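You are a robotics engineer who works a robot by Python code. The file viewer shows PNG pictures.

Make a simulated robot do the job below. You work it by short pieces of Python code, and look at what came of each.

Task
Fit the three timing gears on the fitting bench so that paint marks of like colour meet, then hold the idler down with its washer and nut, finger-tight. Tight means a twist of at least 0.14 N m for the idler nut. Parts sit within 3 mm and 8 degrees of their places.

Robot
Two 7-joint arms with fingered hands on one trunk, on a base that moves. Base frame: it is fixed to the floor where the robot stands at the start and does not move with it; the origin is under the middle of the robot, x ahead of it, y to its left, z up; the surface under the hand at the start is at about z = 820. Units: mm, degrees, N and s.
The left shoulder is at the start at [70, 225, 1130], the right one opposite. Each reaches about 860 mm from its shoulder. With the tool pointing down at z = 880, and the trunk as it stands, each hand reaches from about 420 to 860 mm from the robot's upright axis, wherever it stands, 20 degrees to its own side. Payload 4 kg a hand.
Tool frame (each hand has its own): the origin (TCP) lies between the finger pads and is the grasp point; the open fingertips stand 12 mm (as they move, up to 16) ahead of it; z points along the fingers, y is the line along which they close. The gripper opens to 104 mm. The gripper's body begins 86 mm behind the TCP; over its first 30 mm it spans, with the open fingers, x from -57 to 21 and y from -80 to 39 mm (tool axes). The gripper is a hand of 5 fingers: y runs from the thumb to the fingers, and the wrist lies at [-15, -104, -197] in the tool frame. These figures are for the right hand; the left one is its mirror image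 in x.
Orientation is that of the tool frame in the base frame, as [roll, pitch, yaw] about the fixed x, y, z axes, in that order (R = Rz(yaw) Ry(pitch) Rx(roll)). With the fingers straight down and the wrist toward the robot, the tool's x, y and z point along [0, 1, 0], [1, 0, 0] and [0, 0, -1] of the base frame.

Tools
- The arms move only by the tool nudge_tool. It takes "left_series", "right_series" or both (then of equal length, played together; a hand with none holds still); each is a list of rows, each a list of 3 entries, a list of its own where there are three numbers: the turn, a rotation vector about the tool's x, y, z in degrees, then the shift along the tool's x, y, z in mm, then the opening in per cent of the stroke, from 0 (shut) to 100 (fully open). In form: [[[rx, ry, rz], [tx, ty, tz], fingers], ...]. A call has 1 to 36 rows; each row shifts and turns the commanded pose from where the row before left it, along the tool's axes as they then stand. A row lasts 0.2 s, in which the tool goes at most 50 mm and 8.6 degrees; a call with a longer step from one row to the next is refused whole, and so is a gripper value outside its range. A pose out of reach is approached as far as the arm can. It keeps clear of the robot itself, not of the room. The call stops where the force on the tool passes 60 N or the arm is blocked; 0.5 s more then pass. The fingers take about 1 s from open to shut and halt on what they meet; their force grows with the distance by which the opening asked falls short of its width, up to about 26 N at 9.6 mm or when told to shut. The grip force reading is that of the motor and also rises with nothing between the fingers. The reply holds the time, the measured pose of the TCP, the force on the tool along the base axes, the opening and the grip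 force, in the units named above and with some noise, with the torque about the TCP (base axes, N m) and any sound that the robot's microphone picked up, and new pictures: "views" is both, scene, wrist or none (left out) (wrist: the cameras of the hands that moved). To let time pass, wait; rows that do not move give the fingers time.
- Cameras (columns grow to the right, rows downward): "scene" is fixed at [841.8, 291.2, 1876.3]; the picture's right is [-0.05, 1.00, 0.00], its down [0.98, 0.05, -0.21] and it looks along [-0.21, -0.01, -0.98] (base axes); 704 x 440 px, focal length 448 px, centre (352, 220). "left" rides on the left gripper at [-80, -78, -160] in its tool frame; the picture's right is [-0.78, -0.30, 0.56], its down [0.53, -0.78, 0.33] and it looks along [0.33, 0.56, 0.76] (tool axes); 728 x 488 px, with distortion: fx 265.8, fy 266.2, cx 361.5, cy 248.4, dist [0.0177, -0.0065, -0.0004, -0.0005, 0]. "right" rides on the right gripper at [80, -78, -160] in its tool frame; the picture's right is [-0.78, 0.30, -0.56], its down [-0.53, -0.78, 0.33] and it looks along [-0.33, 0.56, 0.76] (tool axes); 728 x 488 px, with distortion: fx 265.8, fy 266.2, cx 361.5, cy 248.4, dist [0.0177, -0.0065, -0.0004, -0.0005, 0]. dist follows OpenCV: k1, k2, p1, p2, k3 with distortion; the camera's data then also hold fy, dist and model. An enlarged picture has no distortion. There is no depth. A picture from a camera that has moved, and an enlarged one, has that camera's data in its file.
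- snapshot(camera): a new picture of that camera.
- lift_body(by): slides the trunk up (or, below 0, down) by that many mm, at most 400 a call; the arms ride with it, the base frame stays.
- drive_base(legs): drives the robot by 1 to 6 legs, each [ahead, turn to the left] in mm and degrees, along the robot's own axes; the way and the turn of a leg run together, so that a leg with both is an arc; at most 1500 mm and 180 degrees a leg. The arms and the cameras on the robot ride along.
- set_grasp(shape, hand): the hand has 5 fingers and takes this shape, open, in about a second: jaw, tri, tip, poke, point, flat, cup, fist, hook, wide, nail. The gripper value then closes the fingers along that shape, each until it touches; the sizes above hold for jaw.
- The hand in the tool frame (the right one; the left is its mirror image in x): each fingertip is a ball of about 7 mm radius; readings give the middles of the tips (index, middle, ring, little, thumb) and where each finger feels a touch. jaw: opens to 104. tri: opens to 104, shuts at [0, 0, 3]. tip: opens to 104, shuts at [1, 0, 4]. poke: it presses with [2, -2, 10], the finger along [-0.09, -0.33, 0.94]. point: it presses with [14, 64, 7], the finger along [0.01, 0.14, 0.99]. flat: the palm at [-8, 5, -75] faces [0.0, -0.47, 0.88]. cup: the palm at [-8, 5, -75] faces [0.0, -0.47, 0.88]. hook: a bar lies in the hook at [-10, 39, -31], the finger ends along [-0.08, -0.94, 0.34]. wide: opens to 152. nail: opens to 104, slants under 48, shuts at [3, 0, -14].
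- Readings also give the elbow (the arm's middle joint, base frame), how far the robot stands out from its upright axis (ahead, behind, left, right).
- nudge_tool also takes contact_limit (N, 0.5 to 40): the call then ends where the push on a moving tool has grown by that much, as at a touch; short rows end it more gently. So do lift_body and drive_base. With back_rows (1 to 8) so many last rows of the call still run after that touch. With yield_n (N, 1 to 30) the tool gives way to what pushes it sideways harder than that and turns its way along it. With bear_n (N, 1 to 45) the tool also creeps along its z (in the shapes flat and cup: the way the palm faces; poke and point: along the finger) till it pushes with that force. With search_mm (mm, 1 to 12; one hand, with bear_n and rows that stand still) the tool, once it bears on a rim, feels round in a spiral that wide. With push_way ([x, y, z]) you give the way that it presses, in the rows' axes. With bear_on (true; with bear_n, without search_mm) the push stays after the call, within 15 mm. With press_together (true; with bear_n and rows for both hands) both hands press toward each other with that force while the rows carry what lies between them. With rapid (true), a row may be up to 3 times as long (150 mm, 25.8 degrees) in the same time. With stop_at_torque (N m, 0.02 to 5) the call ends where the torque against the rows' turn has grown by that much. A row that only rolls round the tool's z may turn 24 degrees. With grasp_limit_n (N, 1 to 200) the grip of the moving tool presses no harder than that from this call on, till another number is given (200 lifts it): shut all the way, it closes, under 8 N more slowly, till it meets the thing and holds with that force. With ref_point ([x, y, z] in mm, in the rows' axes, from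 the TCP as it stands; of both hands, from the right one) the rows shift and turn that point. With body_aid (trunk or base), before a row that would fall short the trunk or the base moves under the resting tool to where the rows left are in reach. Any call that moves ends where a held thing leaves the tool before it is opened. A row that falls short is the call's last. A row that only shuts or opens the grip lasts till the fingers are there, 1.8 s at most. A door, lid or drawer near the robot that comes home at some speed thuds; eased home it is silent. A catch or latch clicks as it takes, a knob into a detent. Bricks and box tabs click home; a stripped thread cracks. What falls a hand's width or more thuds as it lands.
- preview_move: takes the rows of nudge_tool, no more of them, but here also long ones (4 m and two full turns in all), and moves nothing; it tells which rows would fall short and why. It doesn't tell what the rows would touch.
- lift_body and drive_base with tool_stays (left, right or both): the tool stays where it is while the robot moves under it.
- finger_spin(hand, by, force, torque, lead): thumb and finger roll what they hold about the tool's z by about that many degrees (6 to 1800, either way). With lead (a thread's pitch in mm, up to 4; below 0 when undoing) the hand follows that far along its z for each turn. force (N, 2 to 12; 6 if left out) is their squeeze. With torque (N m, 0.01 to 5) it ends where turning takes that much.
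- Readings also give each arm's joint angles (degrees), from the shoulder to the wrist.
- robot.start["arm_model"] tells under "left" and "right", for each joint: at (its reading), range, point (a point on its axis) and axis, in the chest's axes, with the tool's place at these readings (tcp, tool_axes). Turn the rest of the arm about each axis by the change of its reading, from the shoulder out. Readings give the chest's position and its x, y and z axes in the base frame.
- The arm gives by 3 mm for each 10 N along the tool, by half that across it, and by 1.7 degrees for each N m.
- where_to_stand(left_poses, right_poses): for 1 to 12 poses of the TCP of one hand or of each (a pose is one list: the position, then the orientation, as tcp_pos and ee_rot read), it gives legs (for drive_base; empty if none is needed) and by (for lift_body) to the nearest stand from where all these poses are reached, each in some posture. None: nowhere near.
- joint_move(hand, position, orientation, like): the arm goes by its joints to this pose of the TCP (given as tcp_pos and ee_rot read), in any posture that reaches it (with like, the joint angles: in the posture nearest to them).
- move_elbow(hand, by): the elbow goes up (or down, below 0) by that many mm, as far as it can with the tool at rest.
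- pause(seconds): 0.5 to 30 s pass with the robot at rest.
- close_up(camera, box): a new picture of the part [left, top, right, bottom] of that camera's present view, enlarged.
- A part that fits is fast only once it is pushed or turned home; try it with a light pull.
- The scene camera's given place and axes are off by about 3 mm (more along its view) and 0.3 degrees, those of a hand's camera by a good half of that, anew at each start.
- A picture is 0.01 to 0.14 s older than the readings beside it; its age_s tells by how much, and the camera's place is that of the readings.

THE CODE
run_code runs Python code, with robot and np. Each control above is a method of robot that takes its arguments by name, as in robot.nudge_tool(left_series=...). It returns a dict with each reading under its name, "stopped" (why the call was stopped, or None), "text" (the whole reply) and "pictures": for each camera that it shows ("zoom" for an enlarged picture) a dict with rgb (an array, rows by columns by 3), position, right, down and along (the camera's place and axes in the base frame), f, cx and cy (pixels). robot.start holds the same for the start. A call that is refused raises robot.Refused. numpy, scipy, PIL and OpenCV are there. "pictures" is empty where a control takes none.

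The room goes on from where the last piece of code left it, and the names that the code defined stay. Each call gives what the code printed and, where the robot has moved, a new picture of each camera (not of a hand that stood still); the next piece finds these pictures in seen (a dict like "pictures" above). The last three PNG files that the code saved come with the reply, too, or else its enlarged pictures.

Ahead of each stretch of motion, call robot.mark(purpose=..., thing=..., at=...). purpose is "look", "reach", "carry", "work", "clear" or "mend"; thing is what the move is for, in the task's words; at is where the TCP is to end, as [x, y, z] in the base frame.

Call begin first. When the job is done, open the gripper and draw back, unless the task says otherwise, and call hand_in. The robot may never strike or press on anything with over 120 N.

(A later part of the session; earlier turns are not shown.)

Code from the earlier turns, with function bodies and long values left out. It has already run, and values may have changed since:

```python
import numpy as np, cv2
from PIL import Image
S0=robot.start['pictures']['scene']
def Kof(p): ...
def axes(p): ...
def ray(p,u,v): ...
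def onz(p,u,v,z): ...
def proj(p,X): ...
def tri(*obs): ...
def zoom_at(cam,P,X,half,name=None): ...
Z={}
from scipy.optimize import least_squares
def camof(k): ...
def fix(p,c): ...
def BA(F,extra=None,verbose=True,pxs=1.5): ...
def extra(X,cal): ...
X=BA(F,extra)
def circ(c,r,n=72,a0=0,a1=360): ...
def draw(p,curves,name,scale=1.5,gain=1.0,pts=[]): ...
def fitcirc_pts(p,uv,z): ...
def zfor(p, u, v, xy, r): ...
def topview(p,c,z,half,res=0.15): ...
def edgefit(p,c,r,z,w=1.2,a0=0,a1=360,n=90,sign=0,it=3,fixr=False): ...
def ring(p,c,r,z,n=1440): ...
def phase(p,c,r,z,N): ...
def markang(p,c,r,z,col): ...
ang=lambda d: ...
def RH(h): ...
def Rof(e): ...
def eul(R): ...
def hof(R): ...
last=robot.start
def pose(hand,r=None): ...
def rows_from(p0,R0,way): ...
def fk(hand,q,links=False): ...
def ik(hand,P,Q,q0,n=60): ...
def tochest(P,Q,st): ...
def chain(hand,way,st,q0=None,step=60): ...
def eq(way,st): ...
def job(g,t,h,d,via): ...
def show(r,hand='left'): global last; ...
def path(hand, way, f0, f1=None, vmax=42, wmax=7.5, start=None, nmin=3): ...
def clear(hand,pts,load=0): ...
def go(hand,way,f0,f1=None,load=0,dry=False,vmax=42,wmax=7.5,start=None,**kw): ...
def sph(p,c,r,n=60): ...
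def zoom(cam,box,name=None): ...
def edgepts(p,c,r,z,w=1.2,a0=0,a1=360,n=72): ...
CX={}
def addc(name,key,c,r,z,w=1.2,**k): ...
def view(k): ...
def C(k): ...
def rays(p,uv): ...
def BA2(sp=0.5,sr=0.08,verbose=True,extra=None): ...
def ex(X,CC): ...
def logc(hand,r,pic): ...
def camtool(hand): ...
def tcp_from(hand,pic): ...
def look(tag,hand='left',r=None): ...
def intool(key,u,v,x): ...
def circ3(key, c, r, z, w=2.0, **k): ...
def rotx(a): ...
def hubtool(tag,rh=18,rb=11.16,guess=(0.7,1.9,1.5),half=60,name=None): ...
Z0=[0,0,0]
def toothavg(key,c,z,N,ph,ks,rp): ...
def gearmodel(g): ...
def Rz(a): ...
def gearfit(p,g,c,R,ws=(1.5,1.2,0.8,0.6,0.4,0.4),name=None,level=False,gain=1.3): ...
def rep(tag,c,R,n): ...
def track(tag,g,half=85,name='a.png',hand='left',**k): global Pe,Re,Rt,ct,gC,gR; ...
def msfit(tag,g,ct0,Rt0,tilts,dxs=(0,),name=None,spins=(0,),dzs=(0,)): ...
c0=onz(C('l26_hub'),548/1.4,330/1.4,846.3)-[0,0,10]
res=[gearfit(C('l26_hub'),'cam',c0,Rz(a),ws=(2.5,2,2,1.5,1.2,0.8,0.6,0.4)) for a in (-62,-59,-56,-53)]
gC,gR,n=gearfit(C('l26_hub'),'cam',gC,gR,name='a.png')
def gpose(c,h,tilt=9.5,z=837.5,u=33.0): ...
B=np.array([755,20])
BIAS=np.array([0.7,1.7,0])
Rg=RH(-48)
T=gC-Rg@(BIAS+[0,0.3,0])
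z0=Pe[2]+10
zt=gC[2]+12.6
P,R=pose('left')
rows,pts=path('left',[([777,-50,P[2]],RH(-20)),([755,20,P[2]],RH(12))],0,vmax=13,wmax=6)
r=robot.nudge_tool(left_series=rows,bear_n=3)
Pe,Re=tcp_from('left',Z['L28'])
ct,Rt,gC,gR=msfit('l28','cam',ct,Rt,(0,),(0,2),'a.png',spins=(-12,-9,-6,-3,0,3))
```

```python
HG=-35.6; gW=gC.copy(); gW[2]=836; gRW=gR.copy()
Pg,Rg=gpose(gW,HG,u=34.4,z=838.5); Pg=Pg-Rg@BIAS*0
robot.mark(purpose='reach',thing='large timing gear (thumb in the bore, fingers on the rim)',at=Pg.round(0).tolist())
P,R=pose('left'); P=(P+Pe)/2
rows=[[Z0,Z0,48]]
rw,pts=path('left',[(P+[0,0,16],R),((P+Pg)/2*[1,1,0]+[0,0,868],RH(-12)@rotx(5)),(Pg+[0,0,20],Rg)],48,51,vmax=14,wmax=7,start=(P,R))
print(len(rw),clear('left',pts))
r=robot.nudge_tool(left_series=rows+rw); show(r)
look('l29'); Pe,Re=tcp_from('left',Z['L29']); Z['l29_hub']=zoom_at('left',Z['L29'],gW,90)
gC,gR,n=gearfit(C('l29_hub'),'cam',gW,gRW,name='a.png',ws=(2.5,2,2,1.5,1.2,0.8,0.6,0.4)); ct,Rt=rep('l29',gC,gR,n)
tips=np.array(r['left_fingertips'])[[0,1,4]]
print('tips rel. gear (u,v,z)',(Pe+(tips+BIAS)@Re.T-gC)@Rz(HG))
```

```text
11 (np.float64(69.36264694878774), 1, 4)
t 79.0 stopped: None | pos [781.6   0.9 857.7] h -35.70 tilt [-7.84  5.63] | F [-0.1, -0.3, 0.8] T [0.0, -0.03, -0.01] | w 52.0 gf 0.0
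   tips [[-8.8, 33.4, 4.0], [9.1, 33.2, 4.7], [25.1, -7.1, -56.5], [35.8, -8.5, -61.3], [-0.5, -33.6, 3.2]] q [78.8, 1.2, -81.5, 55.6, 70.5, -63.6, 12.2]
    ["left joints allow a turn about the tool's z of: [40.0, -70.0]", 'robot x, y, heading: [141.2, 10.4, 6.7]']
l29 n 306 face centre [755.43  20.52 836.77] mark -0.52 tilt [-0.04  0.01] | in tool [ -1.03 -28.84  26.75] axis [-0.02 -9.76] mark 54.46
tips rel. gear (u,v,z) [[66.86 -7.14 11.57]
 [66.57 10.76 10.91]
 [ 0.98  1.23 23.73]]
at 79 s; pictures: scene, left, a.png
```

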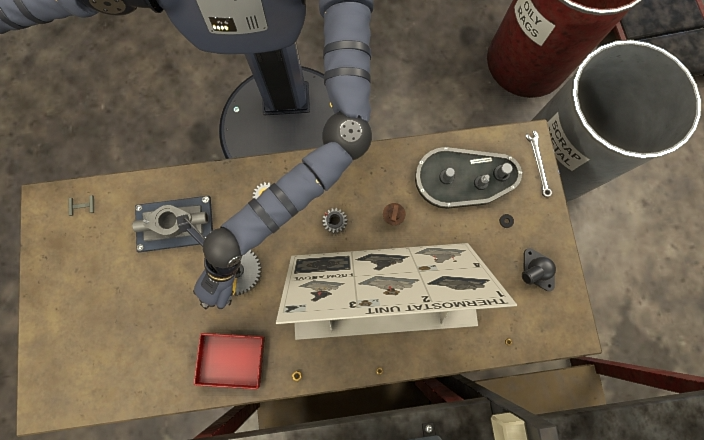

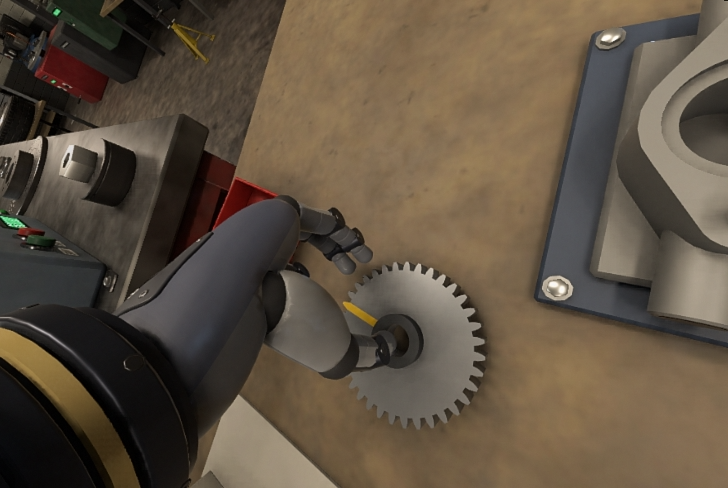

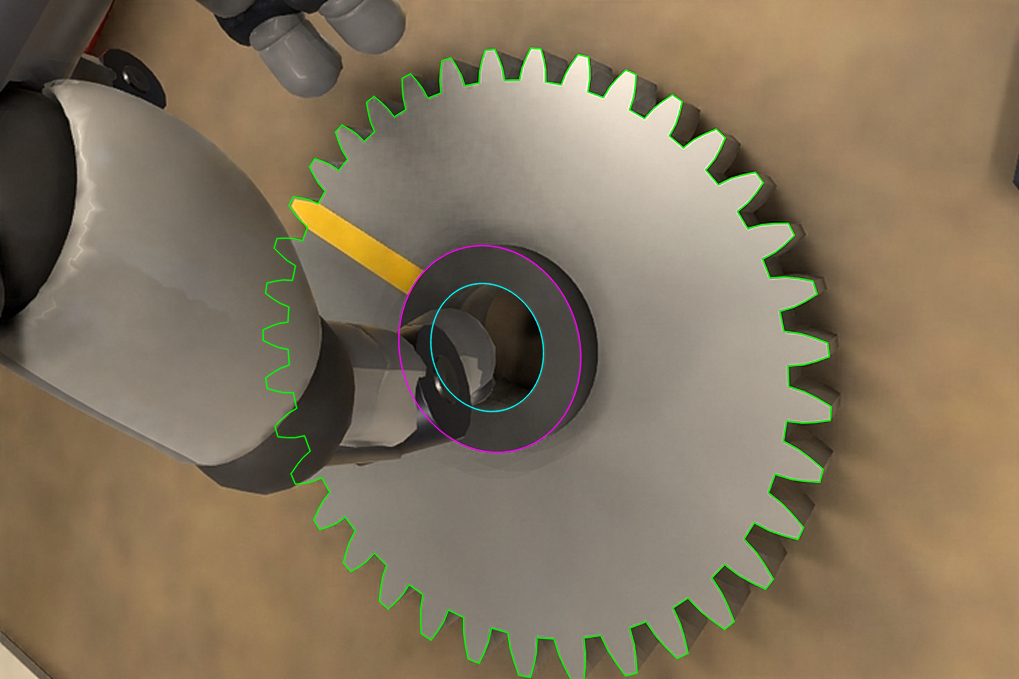

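```python
def wrows(R,steps,f):
    return [[Z0,(R.T@np.array(s,float)).round(3).tolist(),f] for s in steps]
d=Rz(HG)@np.array([-0.7,-1.6,0])
steps=[d*.6+[0,0,-2],d*.4+[0,0,-3]]+[[0,0,-z] for z in (3.5,3.5,3,2,1.2,1,1,1)]
r=robot.nudge_tool(left_series=wrows(Re,steps,51),contact_limit=3); show(r)
look('l30'); Pe,Re=tcp_from('left',Z['L30']); Z['l30_hub']=zoom_at('left',Z['L30'],gW,95)
gC,gR,n=gearfit(C('l30_hub'),'cam',gW,gRW,name='a.png',ws=(2.5,2,2,1.5,1.2,0.8,0.6,0.4)); ct,Rt=rep('l30',gC,gR,n)
tips=np.array(r['left_fingertips'])[[0,1,4]]
print('tips rel. gear (u,v,z)',(Pe+(tips+BIAS)@Re.T-gC)@Rz(HG))
```

```text
t 81.9 stopped: stopped in row 10 (left hand): the force on the tool changed by as much as was asked; the commanded pose now lies on the row's line, as far along as the tool got | pos [781.8   0.7 837.1] h -35.52 tilt [-7.84  5.47] | F [0.6, 0.2, 0.7] T [-0.01, -0.01, 0.03] | w 52.6 gf 0.0
   tips [[-8.8, 33.4, 4.0], [8.5, 33.9, 3.9], [25.1, -7.1, -56.5], [35.8, -8.5, -61.3], [-0.5, -33.6, 3.2]] q [76.8, 1.0, -81.9, 55.1, 69.1, -61.9, 12.4]
    ['left_touch: [[-11.4, 35.4, 11.1], [12.6, 33.4, 11.8], -, -, -]', "left joints allow a turn about the tool's z of: [40.0, -70.0]", 'robot x, y, heading: [141.2, 10.4, 6.7]', "stopped in row 10 (left hand): the force on the tool changed by as much as was asked; the commanded pose now lies on the row's line, as far along as the tool got"]
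l30 n 291 face centre [754.96  18.93 836.5 ] mark -0.42 tilt [-0.03 -0.02] | in tool [ -0.32 -31.27   6.59] axis [-0.03 -9.56] mark 54.59
tips rel. gear (u,v,z) [[65.89 -7.61 -8.5 ]
 [66.36  9.69 -8.48]
 [-0.06  0.52  3.45]]
at 82 s; pictures: scene, left, a.png
```

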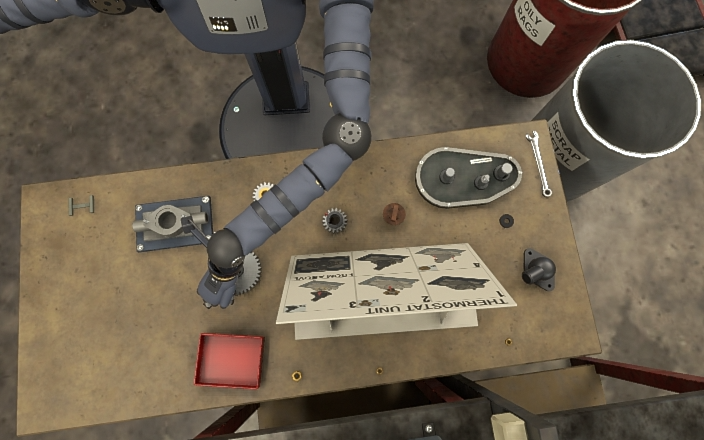

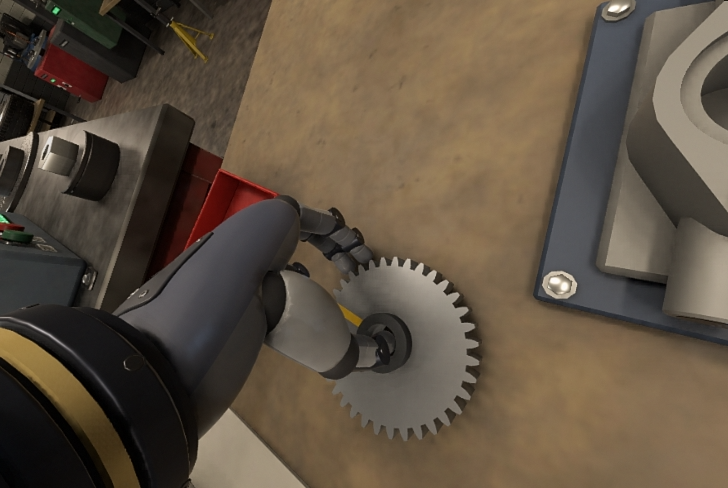

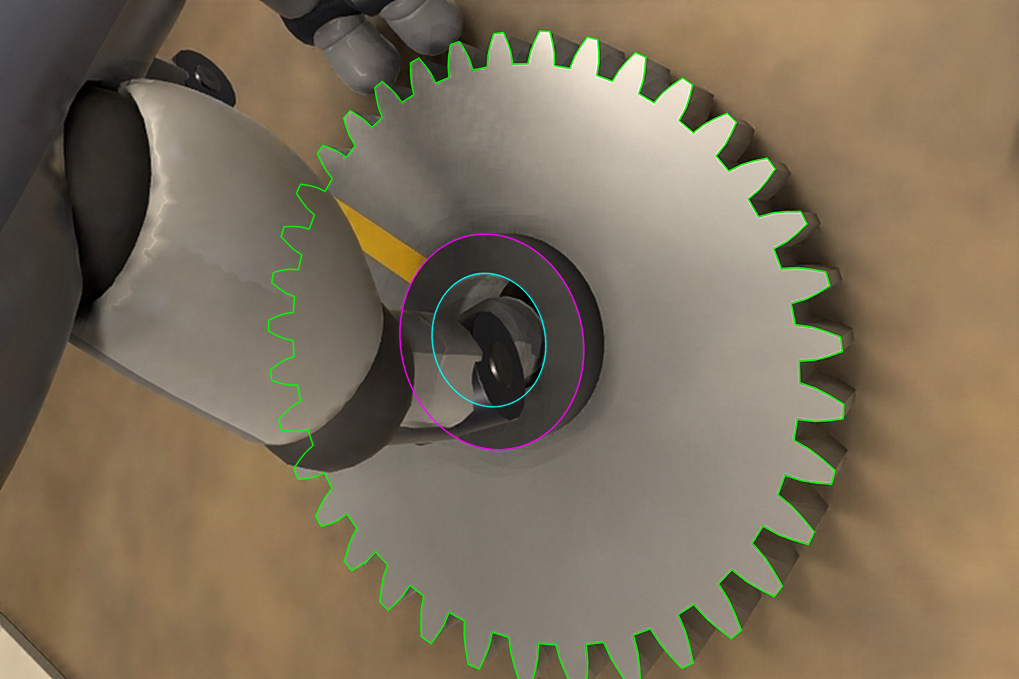

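```python
r=robot.nudge_tool(left_series=wrows(Re,[Rz(HG)@np.array([0,-0.6,0.3])],45)+[[Z0,Z0,0]]*3); show(r)
track('l31','cam',half=95,name='a.png')
robot.mark(purpose='carry',thing='large timing gear (yellow mark)',at=[525,531,886])
r=robot.nudge_tool(left_series=wrows(Re,[[0,0,z] for z in (1.5,2,2,2.5,3,2)],0)+[[Z0,Z0,0]]*2); show(r)
track('l32','cam',half=95,name='b.png')
```

```text
t 83.4 stopped: None | pos [781.4   1.8 837. ] h -35.52 tilt [-7.76  5.41] | F [-1.7, 0.2, -0.4] T [-0.06, -0.02, 0.05] | w 36.7 gf 25.6
   tips [[-10.3, 25.7, 4.8], [10.0, 28.0, 2.8], [25.4, -6.2, -62.9], [35.9, -7.1, -68.3], [0.0, -25.6, 2.8]] q [76.8, 1.1, -82.0, 55.3, 69.0, -61.8, 12.6]
    ['left_touch: [[-8.7, 23.7, 3.2], [6.1, 24.4, 5.9], -, -, [0.3, -21.4, 1.9]]', "left joints allow a turn about the tool's z of: [40.0, -70.0]", 'robot x, y, heading: [141.2, 10.4, 6.7]']
l31 n 295 face centre [754.3   18.37 836.21] mark -0.46 tilt [0.05 0.05] | in tool [  0.11 -30.99   6.11] axis [-0.03 -9.48] mark 54.61
t 85.5 stopped: None | pos [783.1   1.1 848.8] h -35.43 tilt [-8.06  5.49] | F [-0.3, -0.3, -11.7] T [-0.23, -0.31, -0.02] | w 34.7 gf 26.6
   tips [[-10.0, 27.1, 4.0], [10.3, 28.9, 4.1], [25.2, -3.7, -66.2], [36.5, -3.9, -69.6], [0.0, -25.6, 2.8]] q [77.8, 1.2, -81.2, 55.8, 69.5, -63.3, 12.6]
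    ['left_touch: [[-7.7, 24.8, 3.3], [6.3, 26.6, 6.8], -, -, [0.8, -21.0, 2.3]]', "left joints allow a turn about the tool's z of: [40.0, -70.0]", 'robot x, y, heading: [141.2, 10.4, 6.7]']
l32 n 293 face centre [757.01  18.88 845.65] mark 0.01 tilt [-0.17  2.75] | in tool [  0.13 -30.16   8.76] axis [  1.91 -11.48] mark 54.03
at 85 s; pictures: scene, left, a.png, b.png
```

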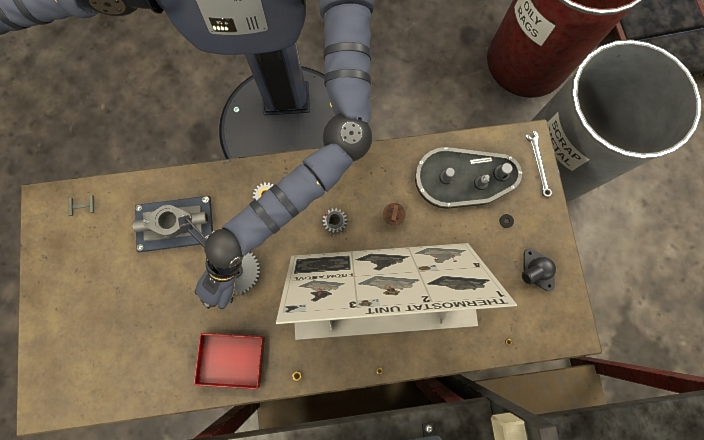

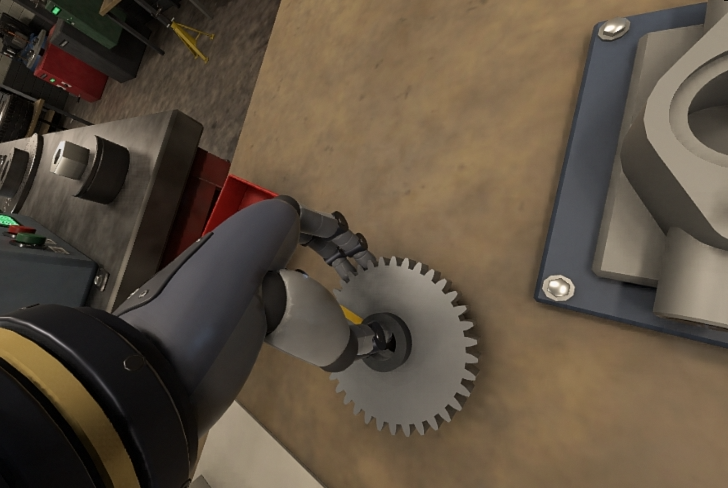

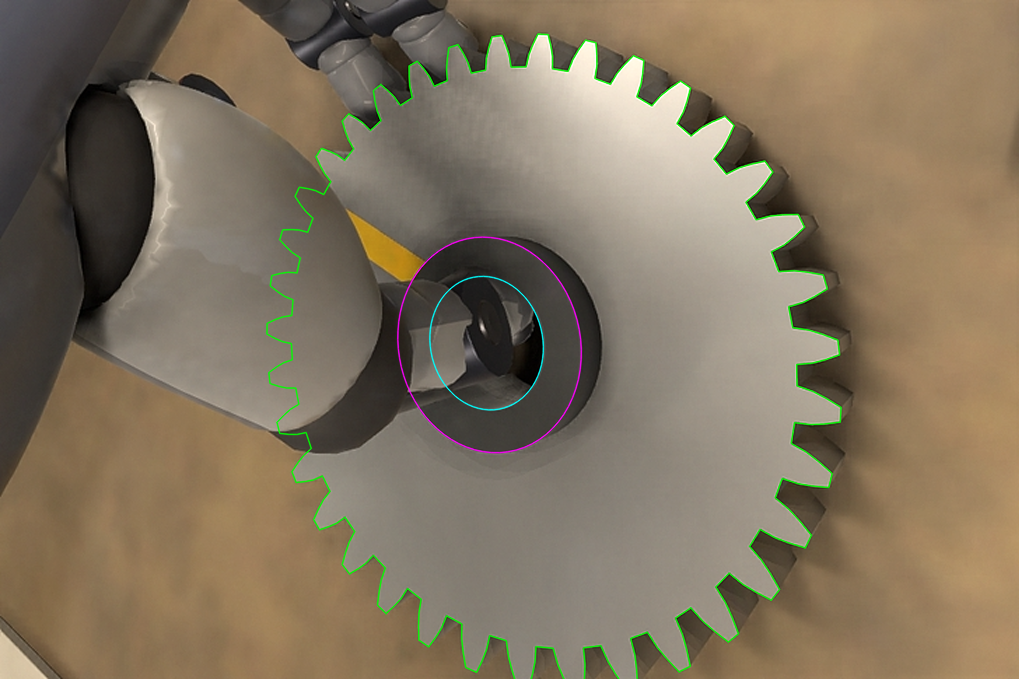

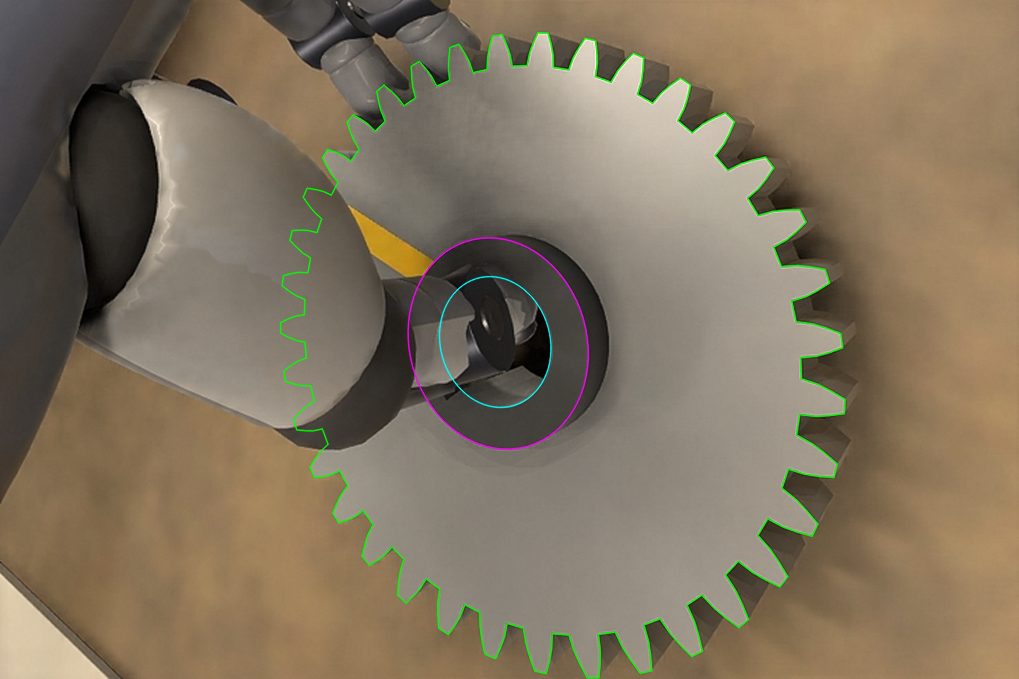

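```python
r=robot.pause(seconds=1.0); show(r); track('l33','cam',half=95,name='a.png')
```

```text
t 86.5 stopped: None | pos [782.9   1.  848.6] h -35.53 tilt [-8.05  5.5 ] | F [0.4, -0.3, -11.0] T [-0.25, -0.32, 0.03] | w 34.7 gf 26.4
   tips [[-10.0, 27.1, 4.0], [10.3, 28.9, 4.1], [25.2, -3.7, -66.2], [36.5, -3.9, -69.6], [0.0, -25.6, 2.8]] q [77.8, 1.1, -81.2, 55.6, 69.6, -63.4, 12.5]
    ['left_touch: [[-8.7, 25.1, 3.9], [6.4, 26.2, 7.6], -, -, [0.6, -20.5, 1.9]]', 'robot x, y, heading: [141.2, 10.4, 6.7]']
l33 n 300 face centre [756.9   18.9  845.48] mark 0.01 tilt [-0.07  2.68] | in tool [  0.13 -30.17   8.77] axis [  1.9  -11.48] mark 54.04
at 86 s; pictures: scene, a.png
```

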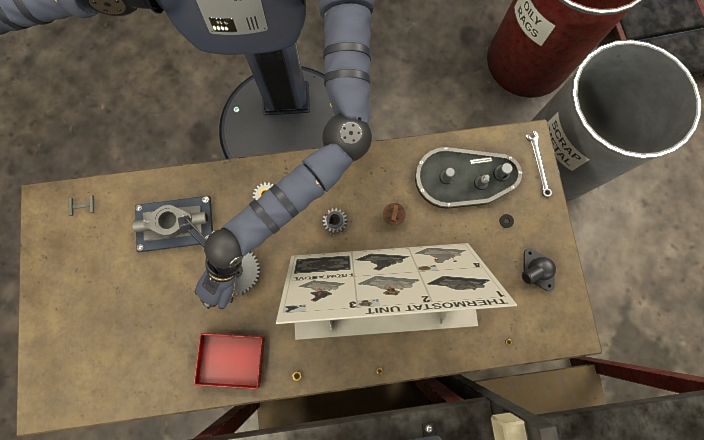

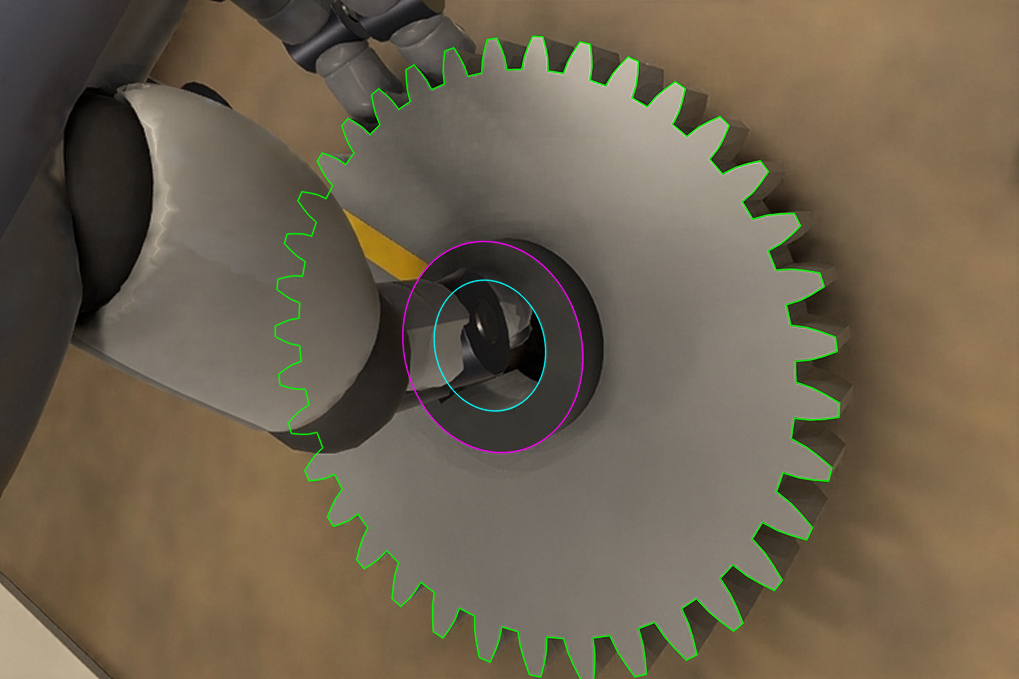

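```python
for k in ['scA','scB','scC','scE','scF','lab1','cr_tipbot','nut']: print(k,X[k])
SC={'A':X['scA'],'B':X['scB'],'C':X['scC'],'D':onz(C('s_case'),483,250,844.3),'E':X['scE'],'F':X['scF'],'G':onz(C('l_case'),476,336,844.3)}
zs=np.mean([X[k][2] for k in ['scA','scB','scC','scE','scF']]); ims=[]
for k in SC:
    Z['s_sc'+k]=zoom_at('scene',S0,SC[k]+[0,0,5],12)
    c,r_,q=edgefit(C('s_sc'+k),SC[k],4.3,zs,w=1.0); print(k,c,r_,q); SC[k]=np.r_[c,zs]
    draw(C('s_sc'+k),[circ(SC[k],r_)],'t.png',scale=2); u,v=proj(C('s_sc'+k),SC[k])[0]*2
    ims.append(np.array(Image.open('t.png').crop((int(u)-100,int(v)-100,int(u)+100,int(v)+100))))
Image.fromarray(np.hstack(ims)).save('a.png')
ps=C('s_stud'); zt=CX['camsh_t'][2]
print('cam top',edgefit(C('s_camsh'),CX['camsh_t'],9.48,zt,w=.7),'crank top',edgefit(C('s_cranksh'),CX['cranksh_t'],11.48,zt,w=.7))
for z in [843,844,845]: print(z,'collars',fitcirc_pts(C('s_camsh'),[(229,250),(329,348),(428,252),(310,157),(255,186),(260,322),(400,322)],z),fitcirc_pts(ps,[(218,250),(315,344),(409,265),(300,161),(245,185),(250,320),(385,316)],z))
for z in [869,870,871,872]: print(z,'shoulder',edgefit(ps,onz(ps,360,207,z),10,z,w=1,a0=-120,a1=90))
for z in [886,887,888,889]: print(z,'top',edgefit(ps,onz(ps,389,176,z),5,z,w=1))
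import os; os.remove('t.png')
```

```text
scA [470.06 443.35 843.64]
scB [540.33 446.51 843.72]
scC [572.34 509.79 843.79]
scE [482.45 683.36 843.6 ]
scF [445.91 659.5  843.61]
lab1 [444.98 615.75 835.28]
cr_tipbot [607.41 216.88 820.38]
nut [981.58 178.63 830.21]
A [469.74 443.31] 4.2 0.99
B [540.24 447.33] 4.19 0.96
C [572.03 510.39] 4.16 0.97
D [521.21 663.82] 4.2 0.94
E [482.31 683.46] 4.18 0.99
F [445.87 659.54] 4.19 0.97
G [431.07 502.4 ] 4.18 1.0
cam top (array([501.69, 506.25]), 9.47, 0.97) crank top (array([484.9 , 639.77]), 11.48, 1.0)
843 collars (array([501.85, 506.32]), np.float64(17.857232572678672)) (array([512.28, 589.51]), np.float64(16.766318835315456))
844 collars (array([502.18, 506.11]), np.float64(17.840014989767788)) (array([512.59, 589.22]), np.float64(16.750153089415416))
845 collars (array([502.51, 505.9 ]), np.float64(17.82279740686069)) (array([512.91, 588.93]), np.float64(16.733987343472794))
869 shoulder (array([511.95, 590.06]), 10.02, 0.94)
870 shoulder (array([512.27, 589.76]), 10.0, 0.94)
871 shoulder (array([512.6 , 589.46]), 10.0, 0.94)
872 shoulder (array([512.92, 589.16]), 9.99, 0.94)
886 top (array([511.88, 590.15]), 4.97, 0.97)
887 top (array([512.21, 589.85]), 4.96, 0.97)
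888 top (array([512.55, 589.55]), 4.96, 0.97)
889 top (array([512.88, 589.25]), 4.95, 0.97)
at 86 s; pictures: a.png
```

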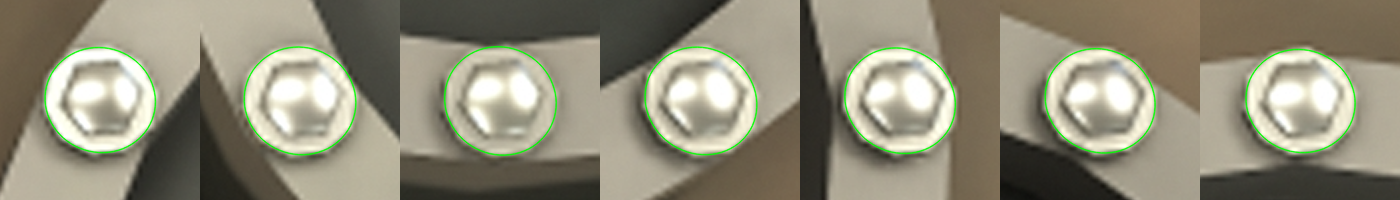

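```python
CAMSH=np.array([501.65,506.3]); CRSH=np.array([484.9,639.75]); STUD=np.array([512.2,589.7])
def tool_for(c,mark):
    R=Rz(mark)@Rt.T; return np.array(c,float)-R@ct,R
way=[tool_for([752,24,880],2),tool_for([700,80,908],14),tool_for([590,250,915],45),tool_for([520,440,912],75),tool_for([*CAMSH,902],82.6)]
print(way[-1][0],hof(way[-1][1]))
robot.mark(purpose='carry',thing='large timing gear (yellow mark)',at=[525,531,890])
r=go('left',way,0,start=(Pe,Re),vmax=28,wmax=5,load=40)
track('l34','cam',half=100,name='a.png')
```

```text
[523.14 529.08 904.55] 47.44234249719806
25 rows; card clearance [-6.  7.  4.] every row is in reach
l34 n 302 face centre [756.91  18.91 845.47] mark 0.01 tilt [-0.07  2.68] | in tool [  0.13 -30.17   8.77] axis [  1.9  -11.47] mark 54.05
at 86 s; pictures: scene, a.png
```

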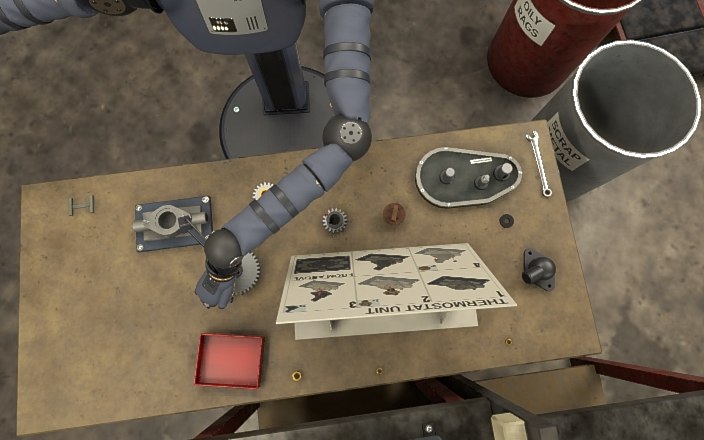

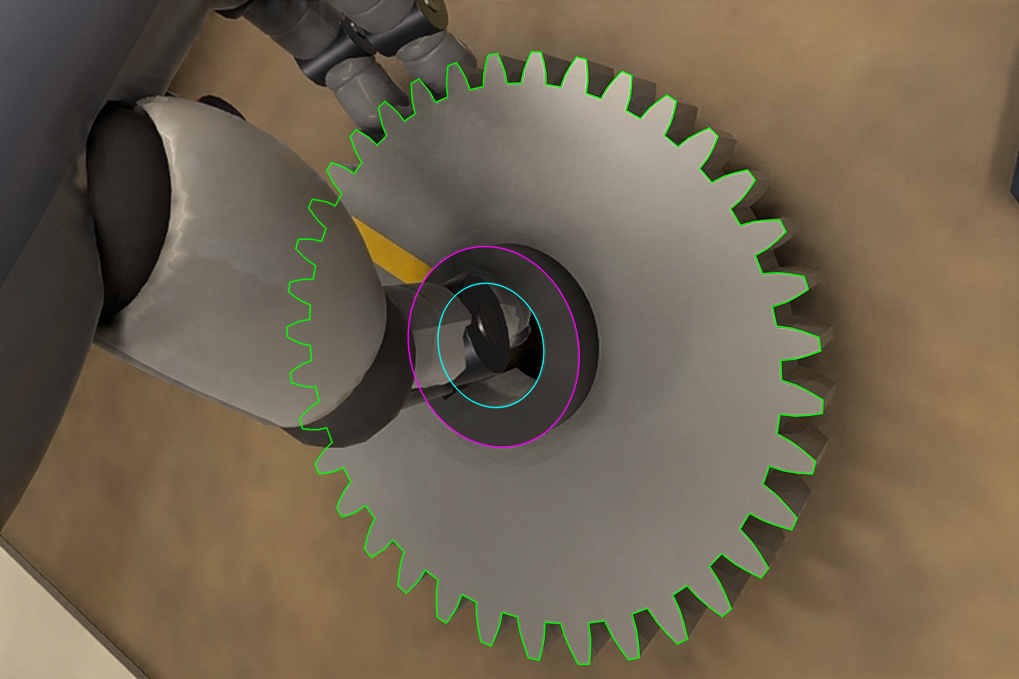

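```python
way=[tool_for([738,17,878],2),tool_for([655,55,906],14),tool_for([560,230,915],45),tool_for([510,440,912],75),tool_for([*CAMSH,902],82.6)]
r=go('left',way,0,start=(Pe,Re),vmax=28,wmax=5,load=40)
if r: track('l35','cam',half=100,name='a.png')
```

```text
26 rows; card clearance [38.  8.  2.] every row is in reach
t 92.7 stopped: None | pos [522.4 529.3 906.8] h 47.54 tilt [-9.29 -6.83] | F [-0.2, 0.5, -12.1] T [0.27, -0.29, -0.02] | w 34.6 gf 26.2
   tips [[-8.8, 27.2, 3.4], [8.9, 28.7, 3.4], [25.2, -3.7, -66.2], [36.5, -3.9, -69.6], [-0.4, -24.9, 3.4]] q [72.2, 88.1, -74.0, 114.8, 64.1, -80.9, 68.5]
    ['left_touch: [[-6.7, 25.2, 3.6], [6.8, 25.7, 6.2], -, -, [-0.1, -20.8, 2.3]]', "left joints allow a turn about the tool's z of: [210.0, -130.0]", 'robot x, y, heading: [141.2, 10.4, 6.7]']
l35 n 301 face centre [498.43 505.51 903.38] mark 83.23 tilt [-3.48  1.64] | in tool [  0.06 -29.71  10.49] axis [  5.91 -12.43] mark 53.59
at 93 s; pictures: scene, left, a.png
```

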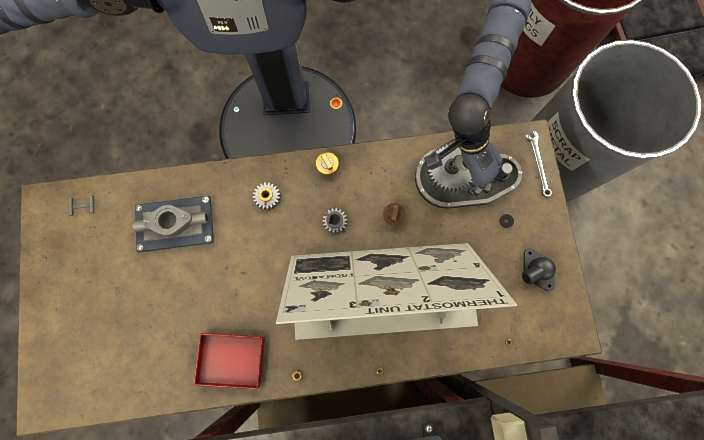

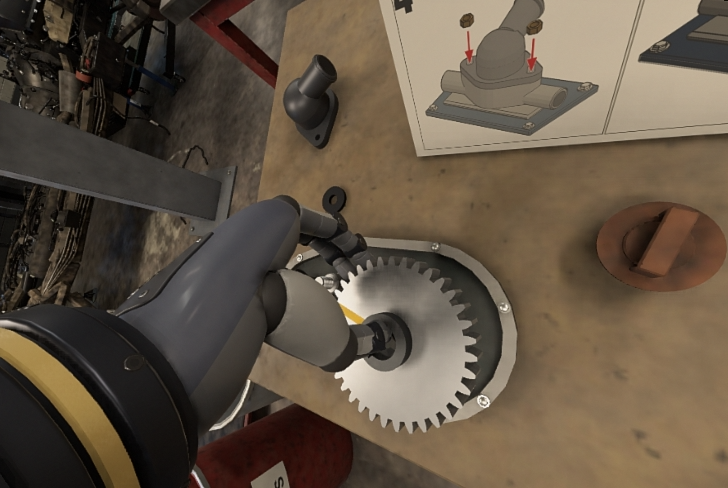

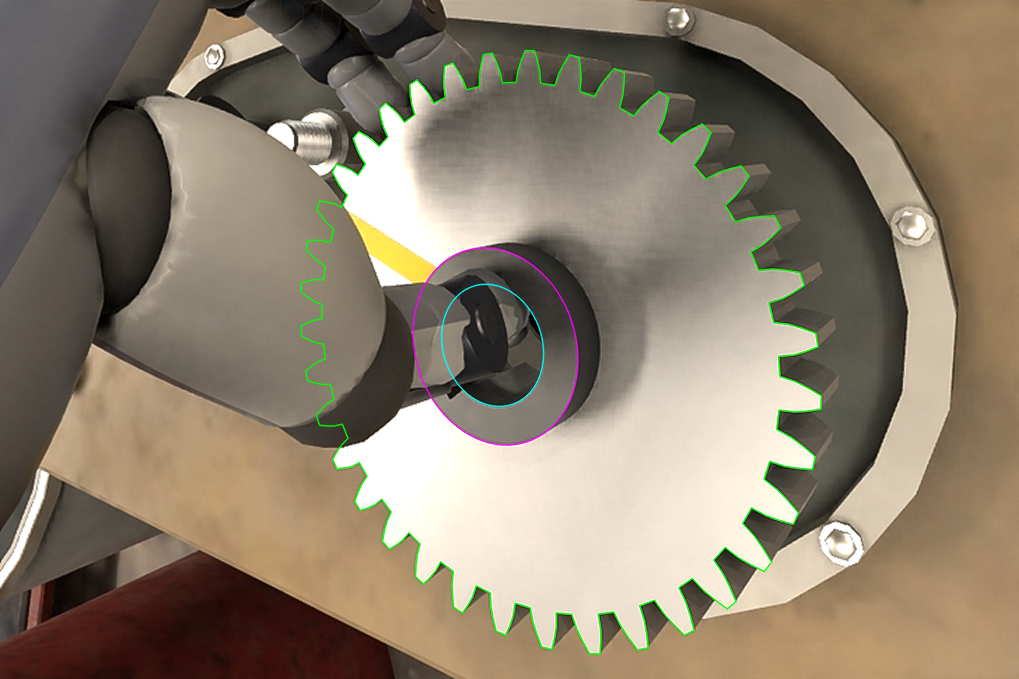

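```python
def locate(tag,names,name='b.png'):
    K=tag[0].upper()+tag[1:]; obs=[]; ims=[]
    for k in names:
        kk=tag+'_sc'+k; Z[kk]=zoom_at('left',Z[K],SC[k],22); p=C(kk)
        cand=[edgefit(p,SC[k][:2]+d,4.19,zs,w=1.5) for d in [(0,0),(1.5,0),(-1.5,0),(0,1.5),(0,-1.5)]]
        cand=[t for t in cand if abs(t[1]-4.19)<0.25] or cand
        c,r_,q=max(cand,key=lambda t:t[2]); print('  ',k,c-SC[k][:2],r_,q)
        if q>0.5: obs.append((SC[k],p['position'],np.r_[c,zs]))
        im=p['rgb'].copy(); uv=proj(p,circ([*c,zs],r_)); cv2.polylines(im,[np.round((uv-.5)*16).astype(np.int32)],False,(0,255,0),1,cv2.LINE_AA,4); ims.append(im[90:400,210:520])
    if name: Image.fromarray(np.hstack(ims)).save(name)
    c0=np.r_[CAMSH,zs]
    def f(x): # case as seen in this view = Rz(x3)(S-c0)+c0+x[:3]
        r=[]
        for S,o,E in obs:
            Q=Rz(x[3])@(S-c0)+c0+x[:3]; r+=list((o+(Q-o)*(zs-o[2])/(Q[2]-o[2])-E)[:2]/0.15)
        return r+[x[3]/0.2,x[2]/2]
    s=least_squares(f,np.zeros(4)); print('   shift',s.x,'res',s.fun*0.15)
    return lambda P:Rz(s.x[3])@(np.array(P,float)-c0)+c0+s.x[:3],s.x
W,sh=locate('l35','ABCD')
print('shaft top in this view',W([*CAMSH,877.8]),'bore bottom',gC-16*gR[:,2])
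```

```text
A [-0.5   0.33] 4.21 0.98
   B [-0.01  0.28] 4.2 0.98
   C [-0.51  1.02] 3.52 0.56
   D [-0.01  1.48] 4.19 0.84
   shift [-0.13  0.41  1.06 -0.02] res [-0.04  0.13 -0.2   0.18  0.47 -0.28 -0.22 -0.02 -0.01  0.08]
shaft top in this view [501.52 506.71 878.86] bore bottom [499.4  505.05 887.41]
at 93 s; pictures: b.png
```

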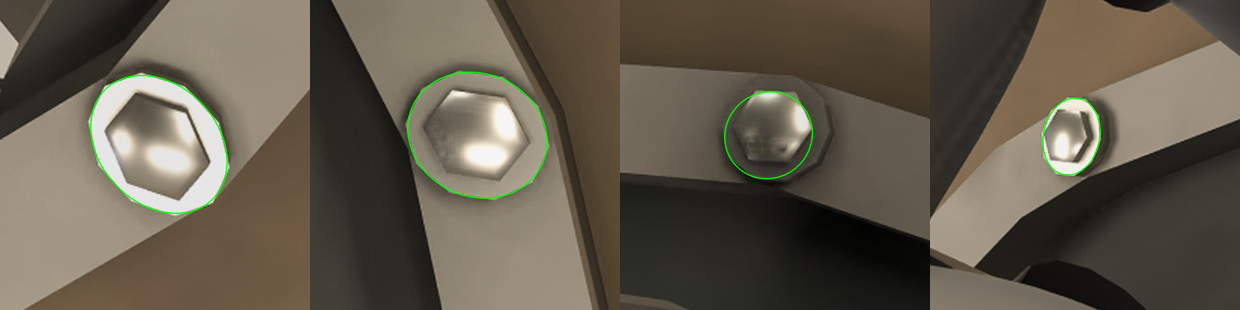

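```python
W,sh=locate('l35','ABD',None)
top=W([*CAMSH,877.8])
Pt,Rtg=tool_for(top+[0,0,16+2.5],82.6+sh[3])
rows,pts=path('left',[(Pt,Rtg)],0,vmax=5,wmax=2.5,start=(Pe,Re),nmin=3); print(len(rows))
r=robot.nudge_tool(left_series=rows,contact_limit=5); show(r)
track('l36','cam',half=100,name='a.png'); W,sh=locate('l36','ABD')
top=W([*CAMSH,877.8]); print('shaft top',top,'bore bottom',gC-16*gR[:,2],'err',gC-16*gR[:,2]-top)
```

```text
A [-0.5   0.33] 4.21 0.98
   B [-0.01  0.27] 4.2 0.98
   D [-0.01  1.49] 4.19 0.84
   shift [ 0.06  0.25  1.27 -0.04] res [ 0.05 -0.02 -0.05  0.01 -0.    0.01 -0.03  0.1 ]
4
t 94.0 stopped: None | pos [525.4 529.1 900.2] h 47.18 tilt [-12.4  -5.4] | F [-0.2, -0.4, -11.0] T [0.27, -0.29, 0.0] | w 34.7 gf 26.4
   tips [[-7.0, 27.4, 4.3], [8.1, 29.2, 3.4], [25.2, -3.7, -66.2], [36.5, -3.9, -69.6], [-1.2, -25.8, 2.8]] q [72.1, 85.3, -74.1, 112.7, 63.4, -83.8, 66.9]
    ['left_touch: [[-6.6, 25.2, 4.2], [6.9, 24.7, 4.8], -, -, [0.4, -20.9, 1.4]]', "left joints allow a turn about the tool's z of: [200.0, -130.0]", 'robot x, y, heading: [141.2, 10.4, 6.7]']
l36 n 105 face centre [503.32 504.19 896.3 ] mark 80.96 tilt [-1.51  1.18] | in tool [ -1.89 -30.23  10.33] axis [  7.21 -12.66] mark 55.16
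   A [ 0.58 -0.28] 4.18 0.98
   B [ 0.58 -0.24] 4.18 1.0
   D [ 0.26 -0.35] 4.17 0.8
   shift [ 0.46 -0.26 -0.1   0.08] res [ 0.01 -0.03 -0.03  0.02  0.02  0.    0.06 -0.01]
shaft top [502.11 506.04 877.7 ] bore bottom [503.74 503.86 880.31] err [ 1.63 -2.17  2.61]
at 94 s; pictures: scene, left, a.png, b.png
```

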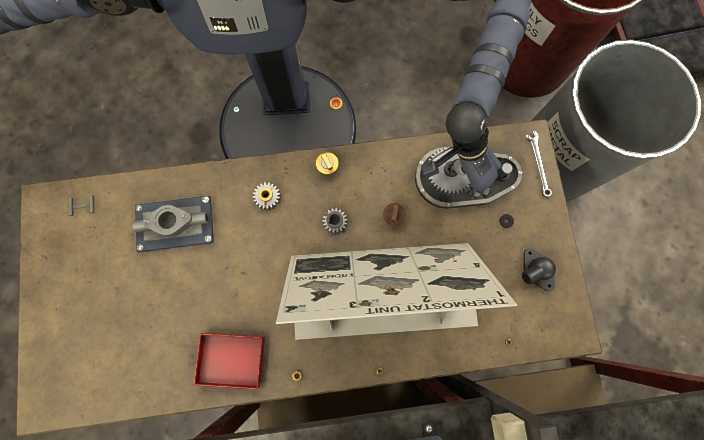

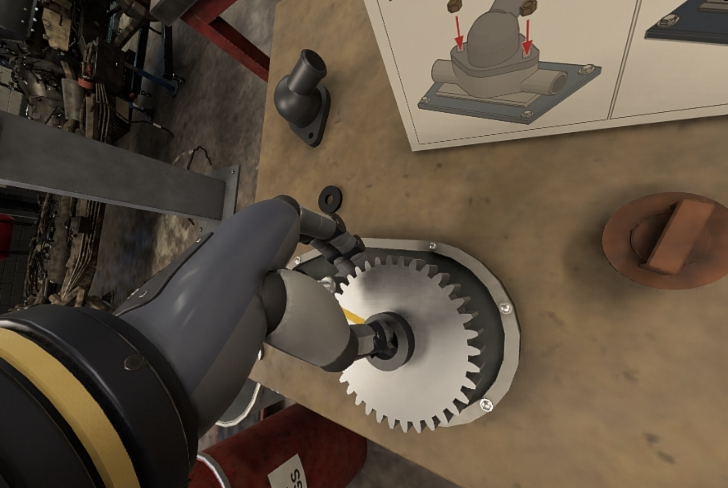

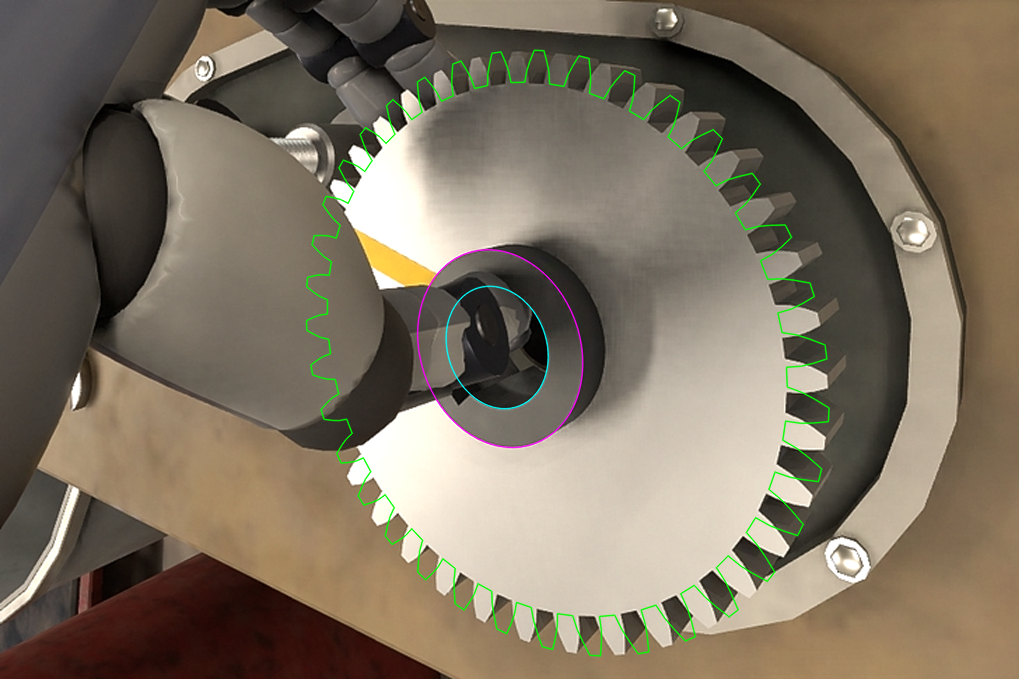

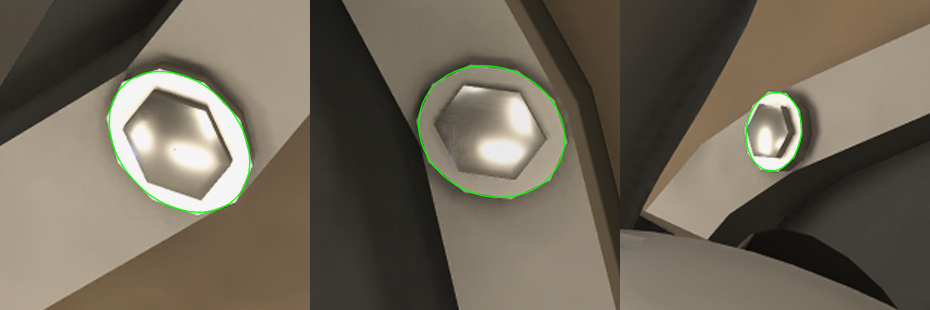

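```python
ct,Rt,gC,gR=msfit('l36','cam',ct,Rt,(0,),(0,),'a.png',spins=(-5,-3.5,3.5,5))
print('shaft top',top,'bore bottom',gC-16*gR[:,2],'err',gC-16*gR[:,2]-top)
```

```text
l36 n 307 face centre [503.11 504.41 895.89] mark 86.22 tilt [-1.34  1.03] | in tool [ -1.63 -30.12  10.75] axis [  6.98 -12.65] mark 49.99
shaft top [502.11 506.04 877.7 ] bore bottom [503.49 504.12 879.89] err [ 1.37 -1.91  2.2 ]
at 94 s; pictures: a.png
```

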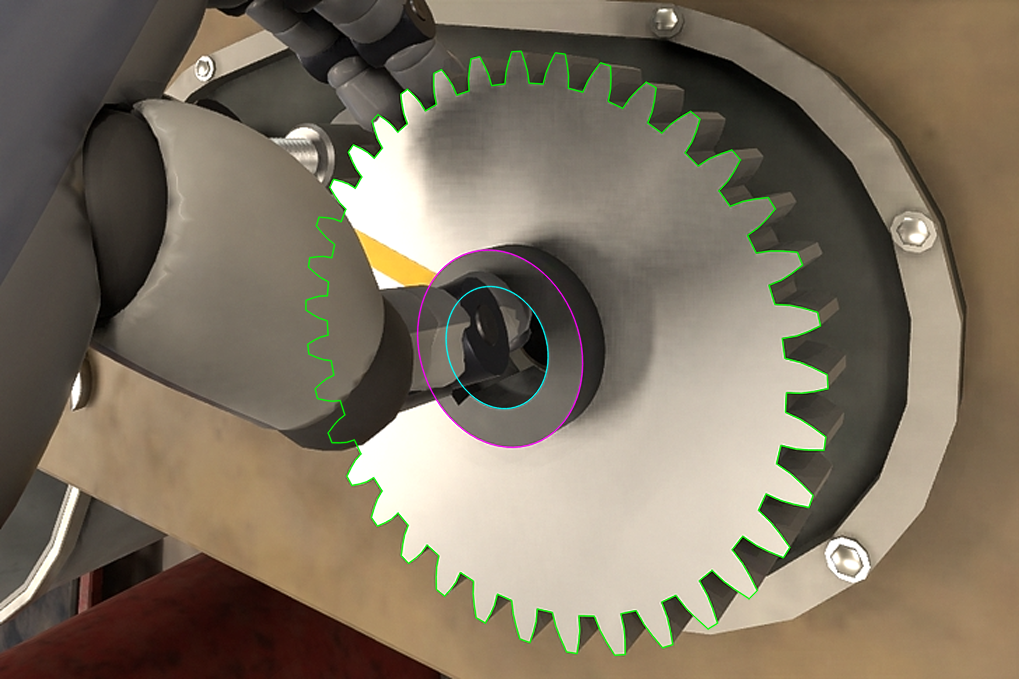

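```python
def move_gear_rows(dxy,dmark,zs_,f=0,pivot=None,nlat=2):
    piv=gC-16*gR[:,2] if pivot is None else pivot; way=[]
    for i,z in enumerate(zs_):
        a=min(1,(i+1)/nlat); Q=Rz(dmark*a)
        way.append((piv+Q@(Pe-piv)+[dxy[0]*a,dxy[1]*a,z],Q@Re,f))
    return rows_from(Pe,Re,way)
err=gC-16*gR[:,2]-top
rows=move_gear_rows(-err[:2],82.7-86.22,[0,-0.5,-1.5,-3,-4.5,-6.5,-8.5,-10.5,-12.5,-14,-15])
r=robot.nudge_tool(left_series=rows,contact_limit=7); show(r)
look('l37'); Pe,Re=tcp_from('left',Z['L37']); Z['l37_hub']=zoom_at('left',Z['L37'],Pe+Re@ct,100)
ct,Rt,gC,gR=msfit('l37','cam',ct,Rt,(0,),(0,),'a.png',spins=(-3,0,3),dzs=(0,-2))
W,sh=locate('l37','ABD'); top=W([*CAMSH,877.8]); print('err',gC-16*gR[:,2]-top)
```

```text
t 96.7 stopped: None | pos [524.7 530.  884.7] h 44.16 tilt [-12.94  -4.58] | F [-0.2, -0.6, -10.6] T [0.23, -0.29, 0.02] | w 34.7 gf 26.2
   tips [[-8.5, 26.1, 3.9], [8.1, 29.2, 3.4], [25.2, -3.7, -66.2], [36.5, -3.9, -69.6], [0.0, -25.4, 2.5]] q [70.2, 85.6, -75.0, 112.6, 62.3, -80.2, 64.5]
    ['left_touch: [[-7.1, 25.6, 4.5], [6.7, 25.5, 4.3], -, -, [0.4, -21.3, 1.6]]', "left joints allow a turn about the tool's z of: [200.0, -130.0]", 'robot x, y, heading: [141.3, 10.4, 6.7]']
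l37 n 299 face centre [501.66 507.39 881.31] mark 82.11 tilt [-2.11  2.07] | in tool [ -1.39 -29.99  10.88] axis [  8.46 -12.55] mark 51.10
   A [0.6  0.58] 4.2 0.97
   B [0.86 0.66] 4.19 1.0
   D [0.36 1.38] 4.21 0.44
   shift [0.88 0.57 0.68 0.03] res [ 0.01  0.02 -0.01 -0.02  0.02  0.05]
err [ -0.28  -0.06 -13.15]
at 97 s; pictures: scene, left, a.png, b.png
```

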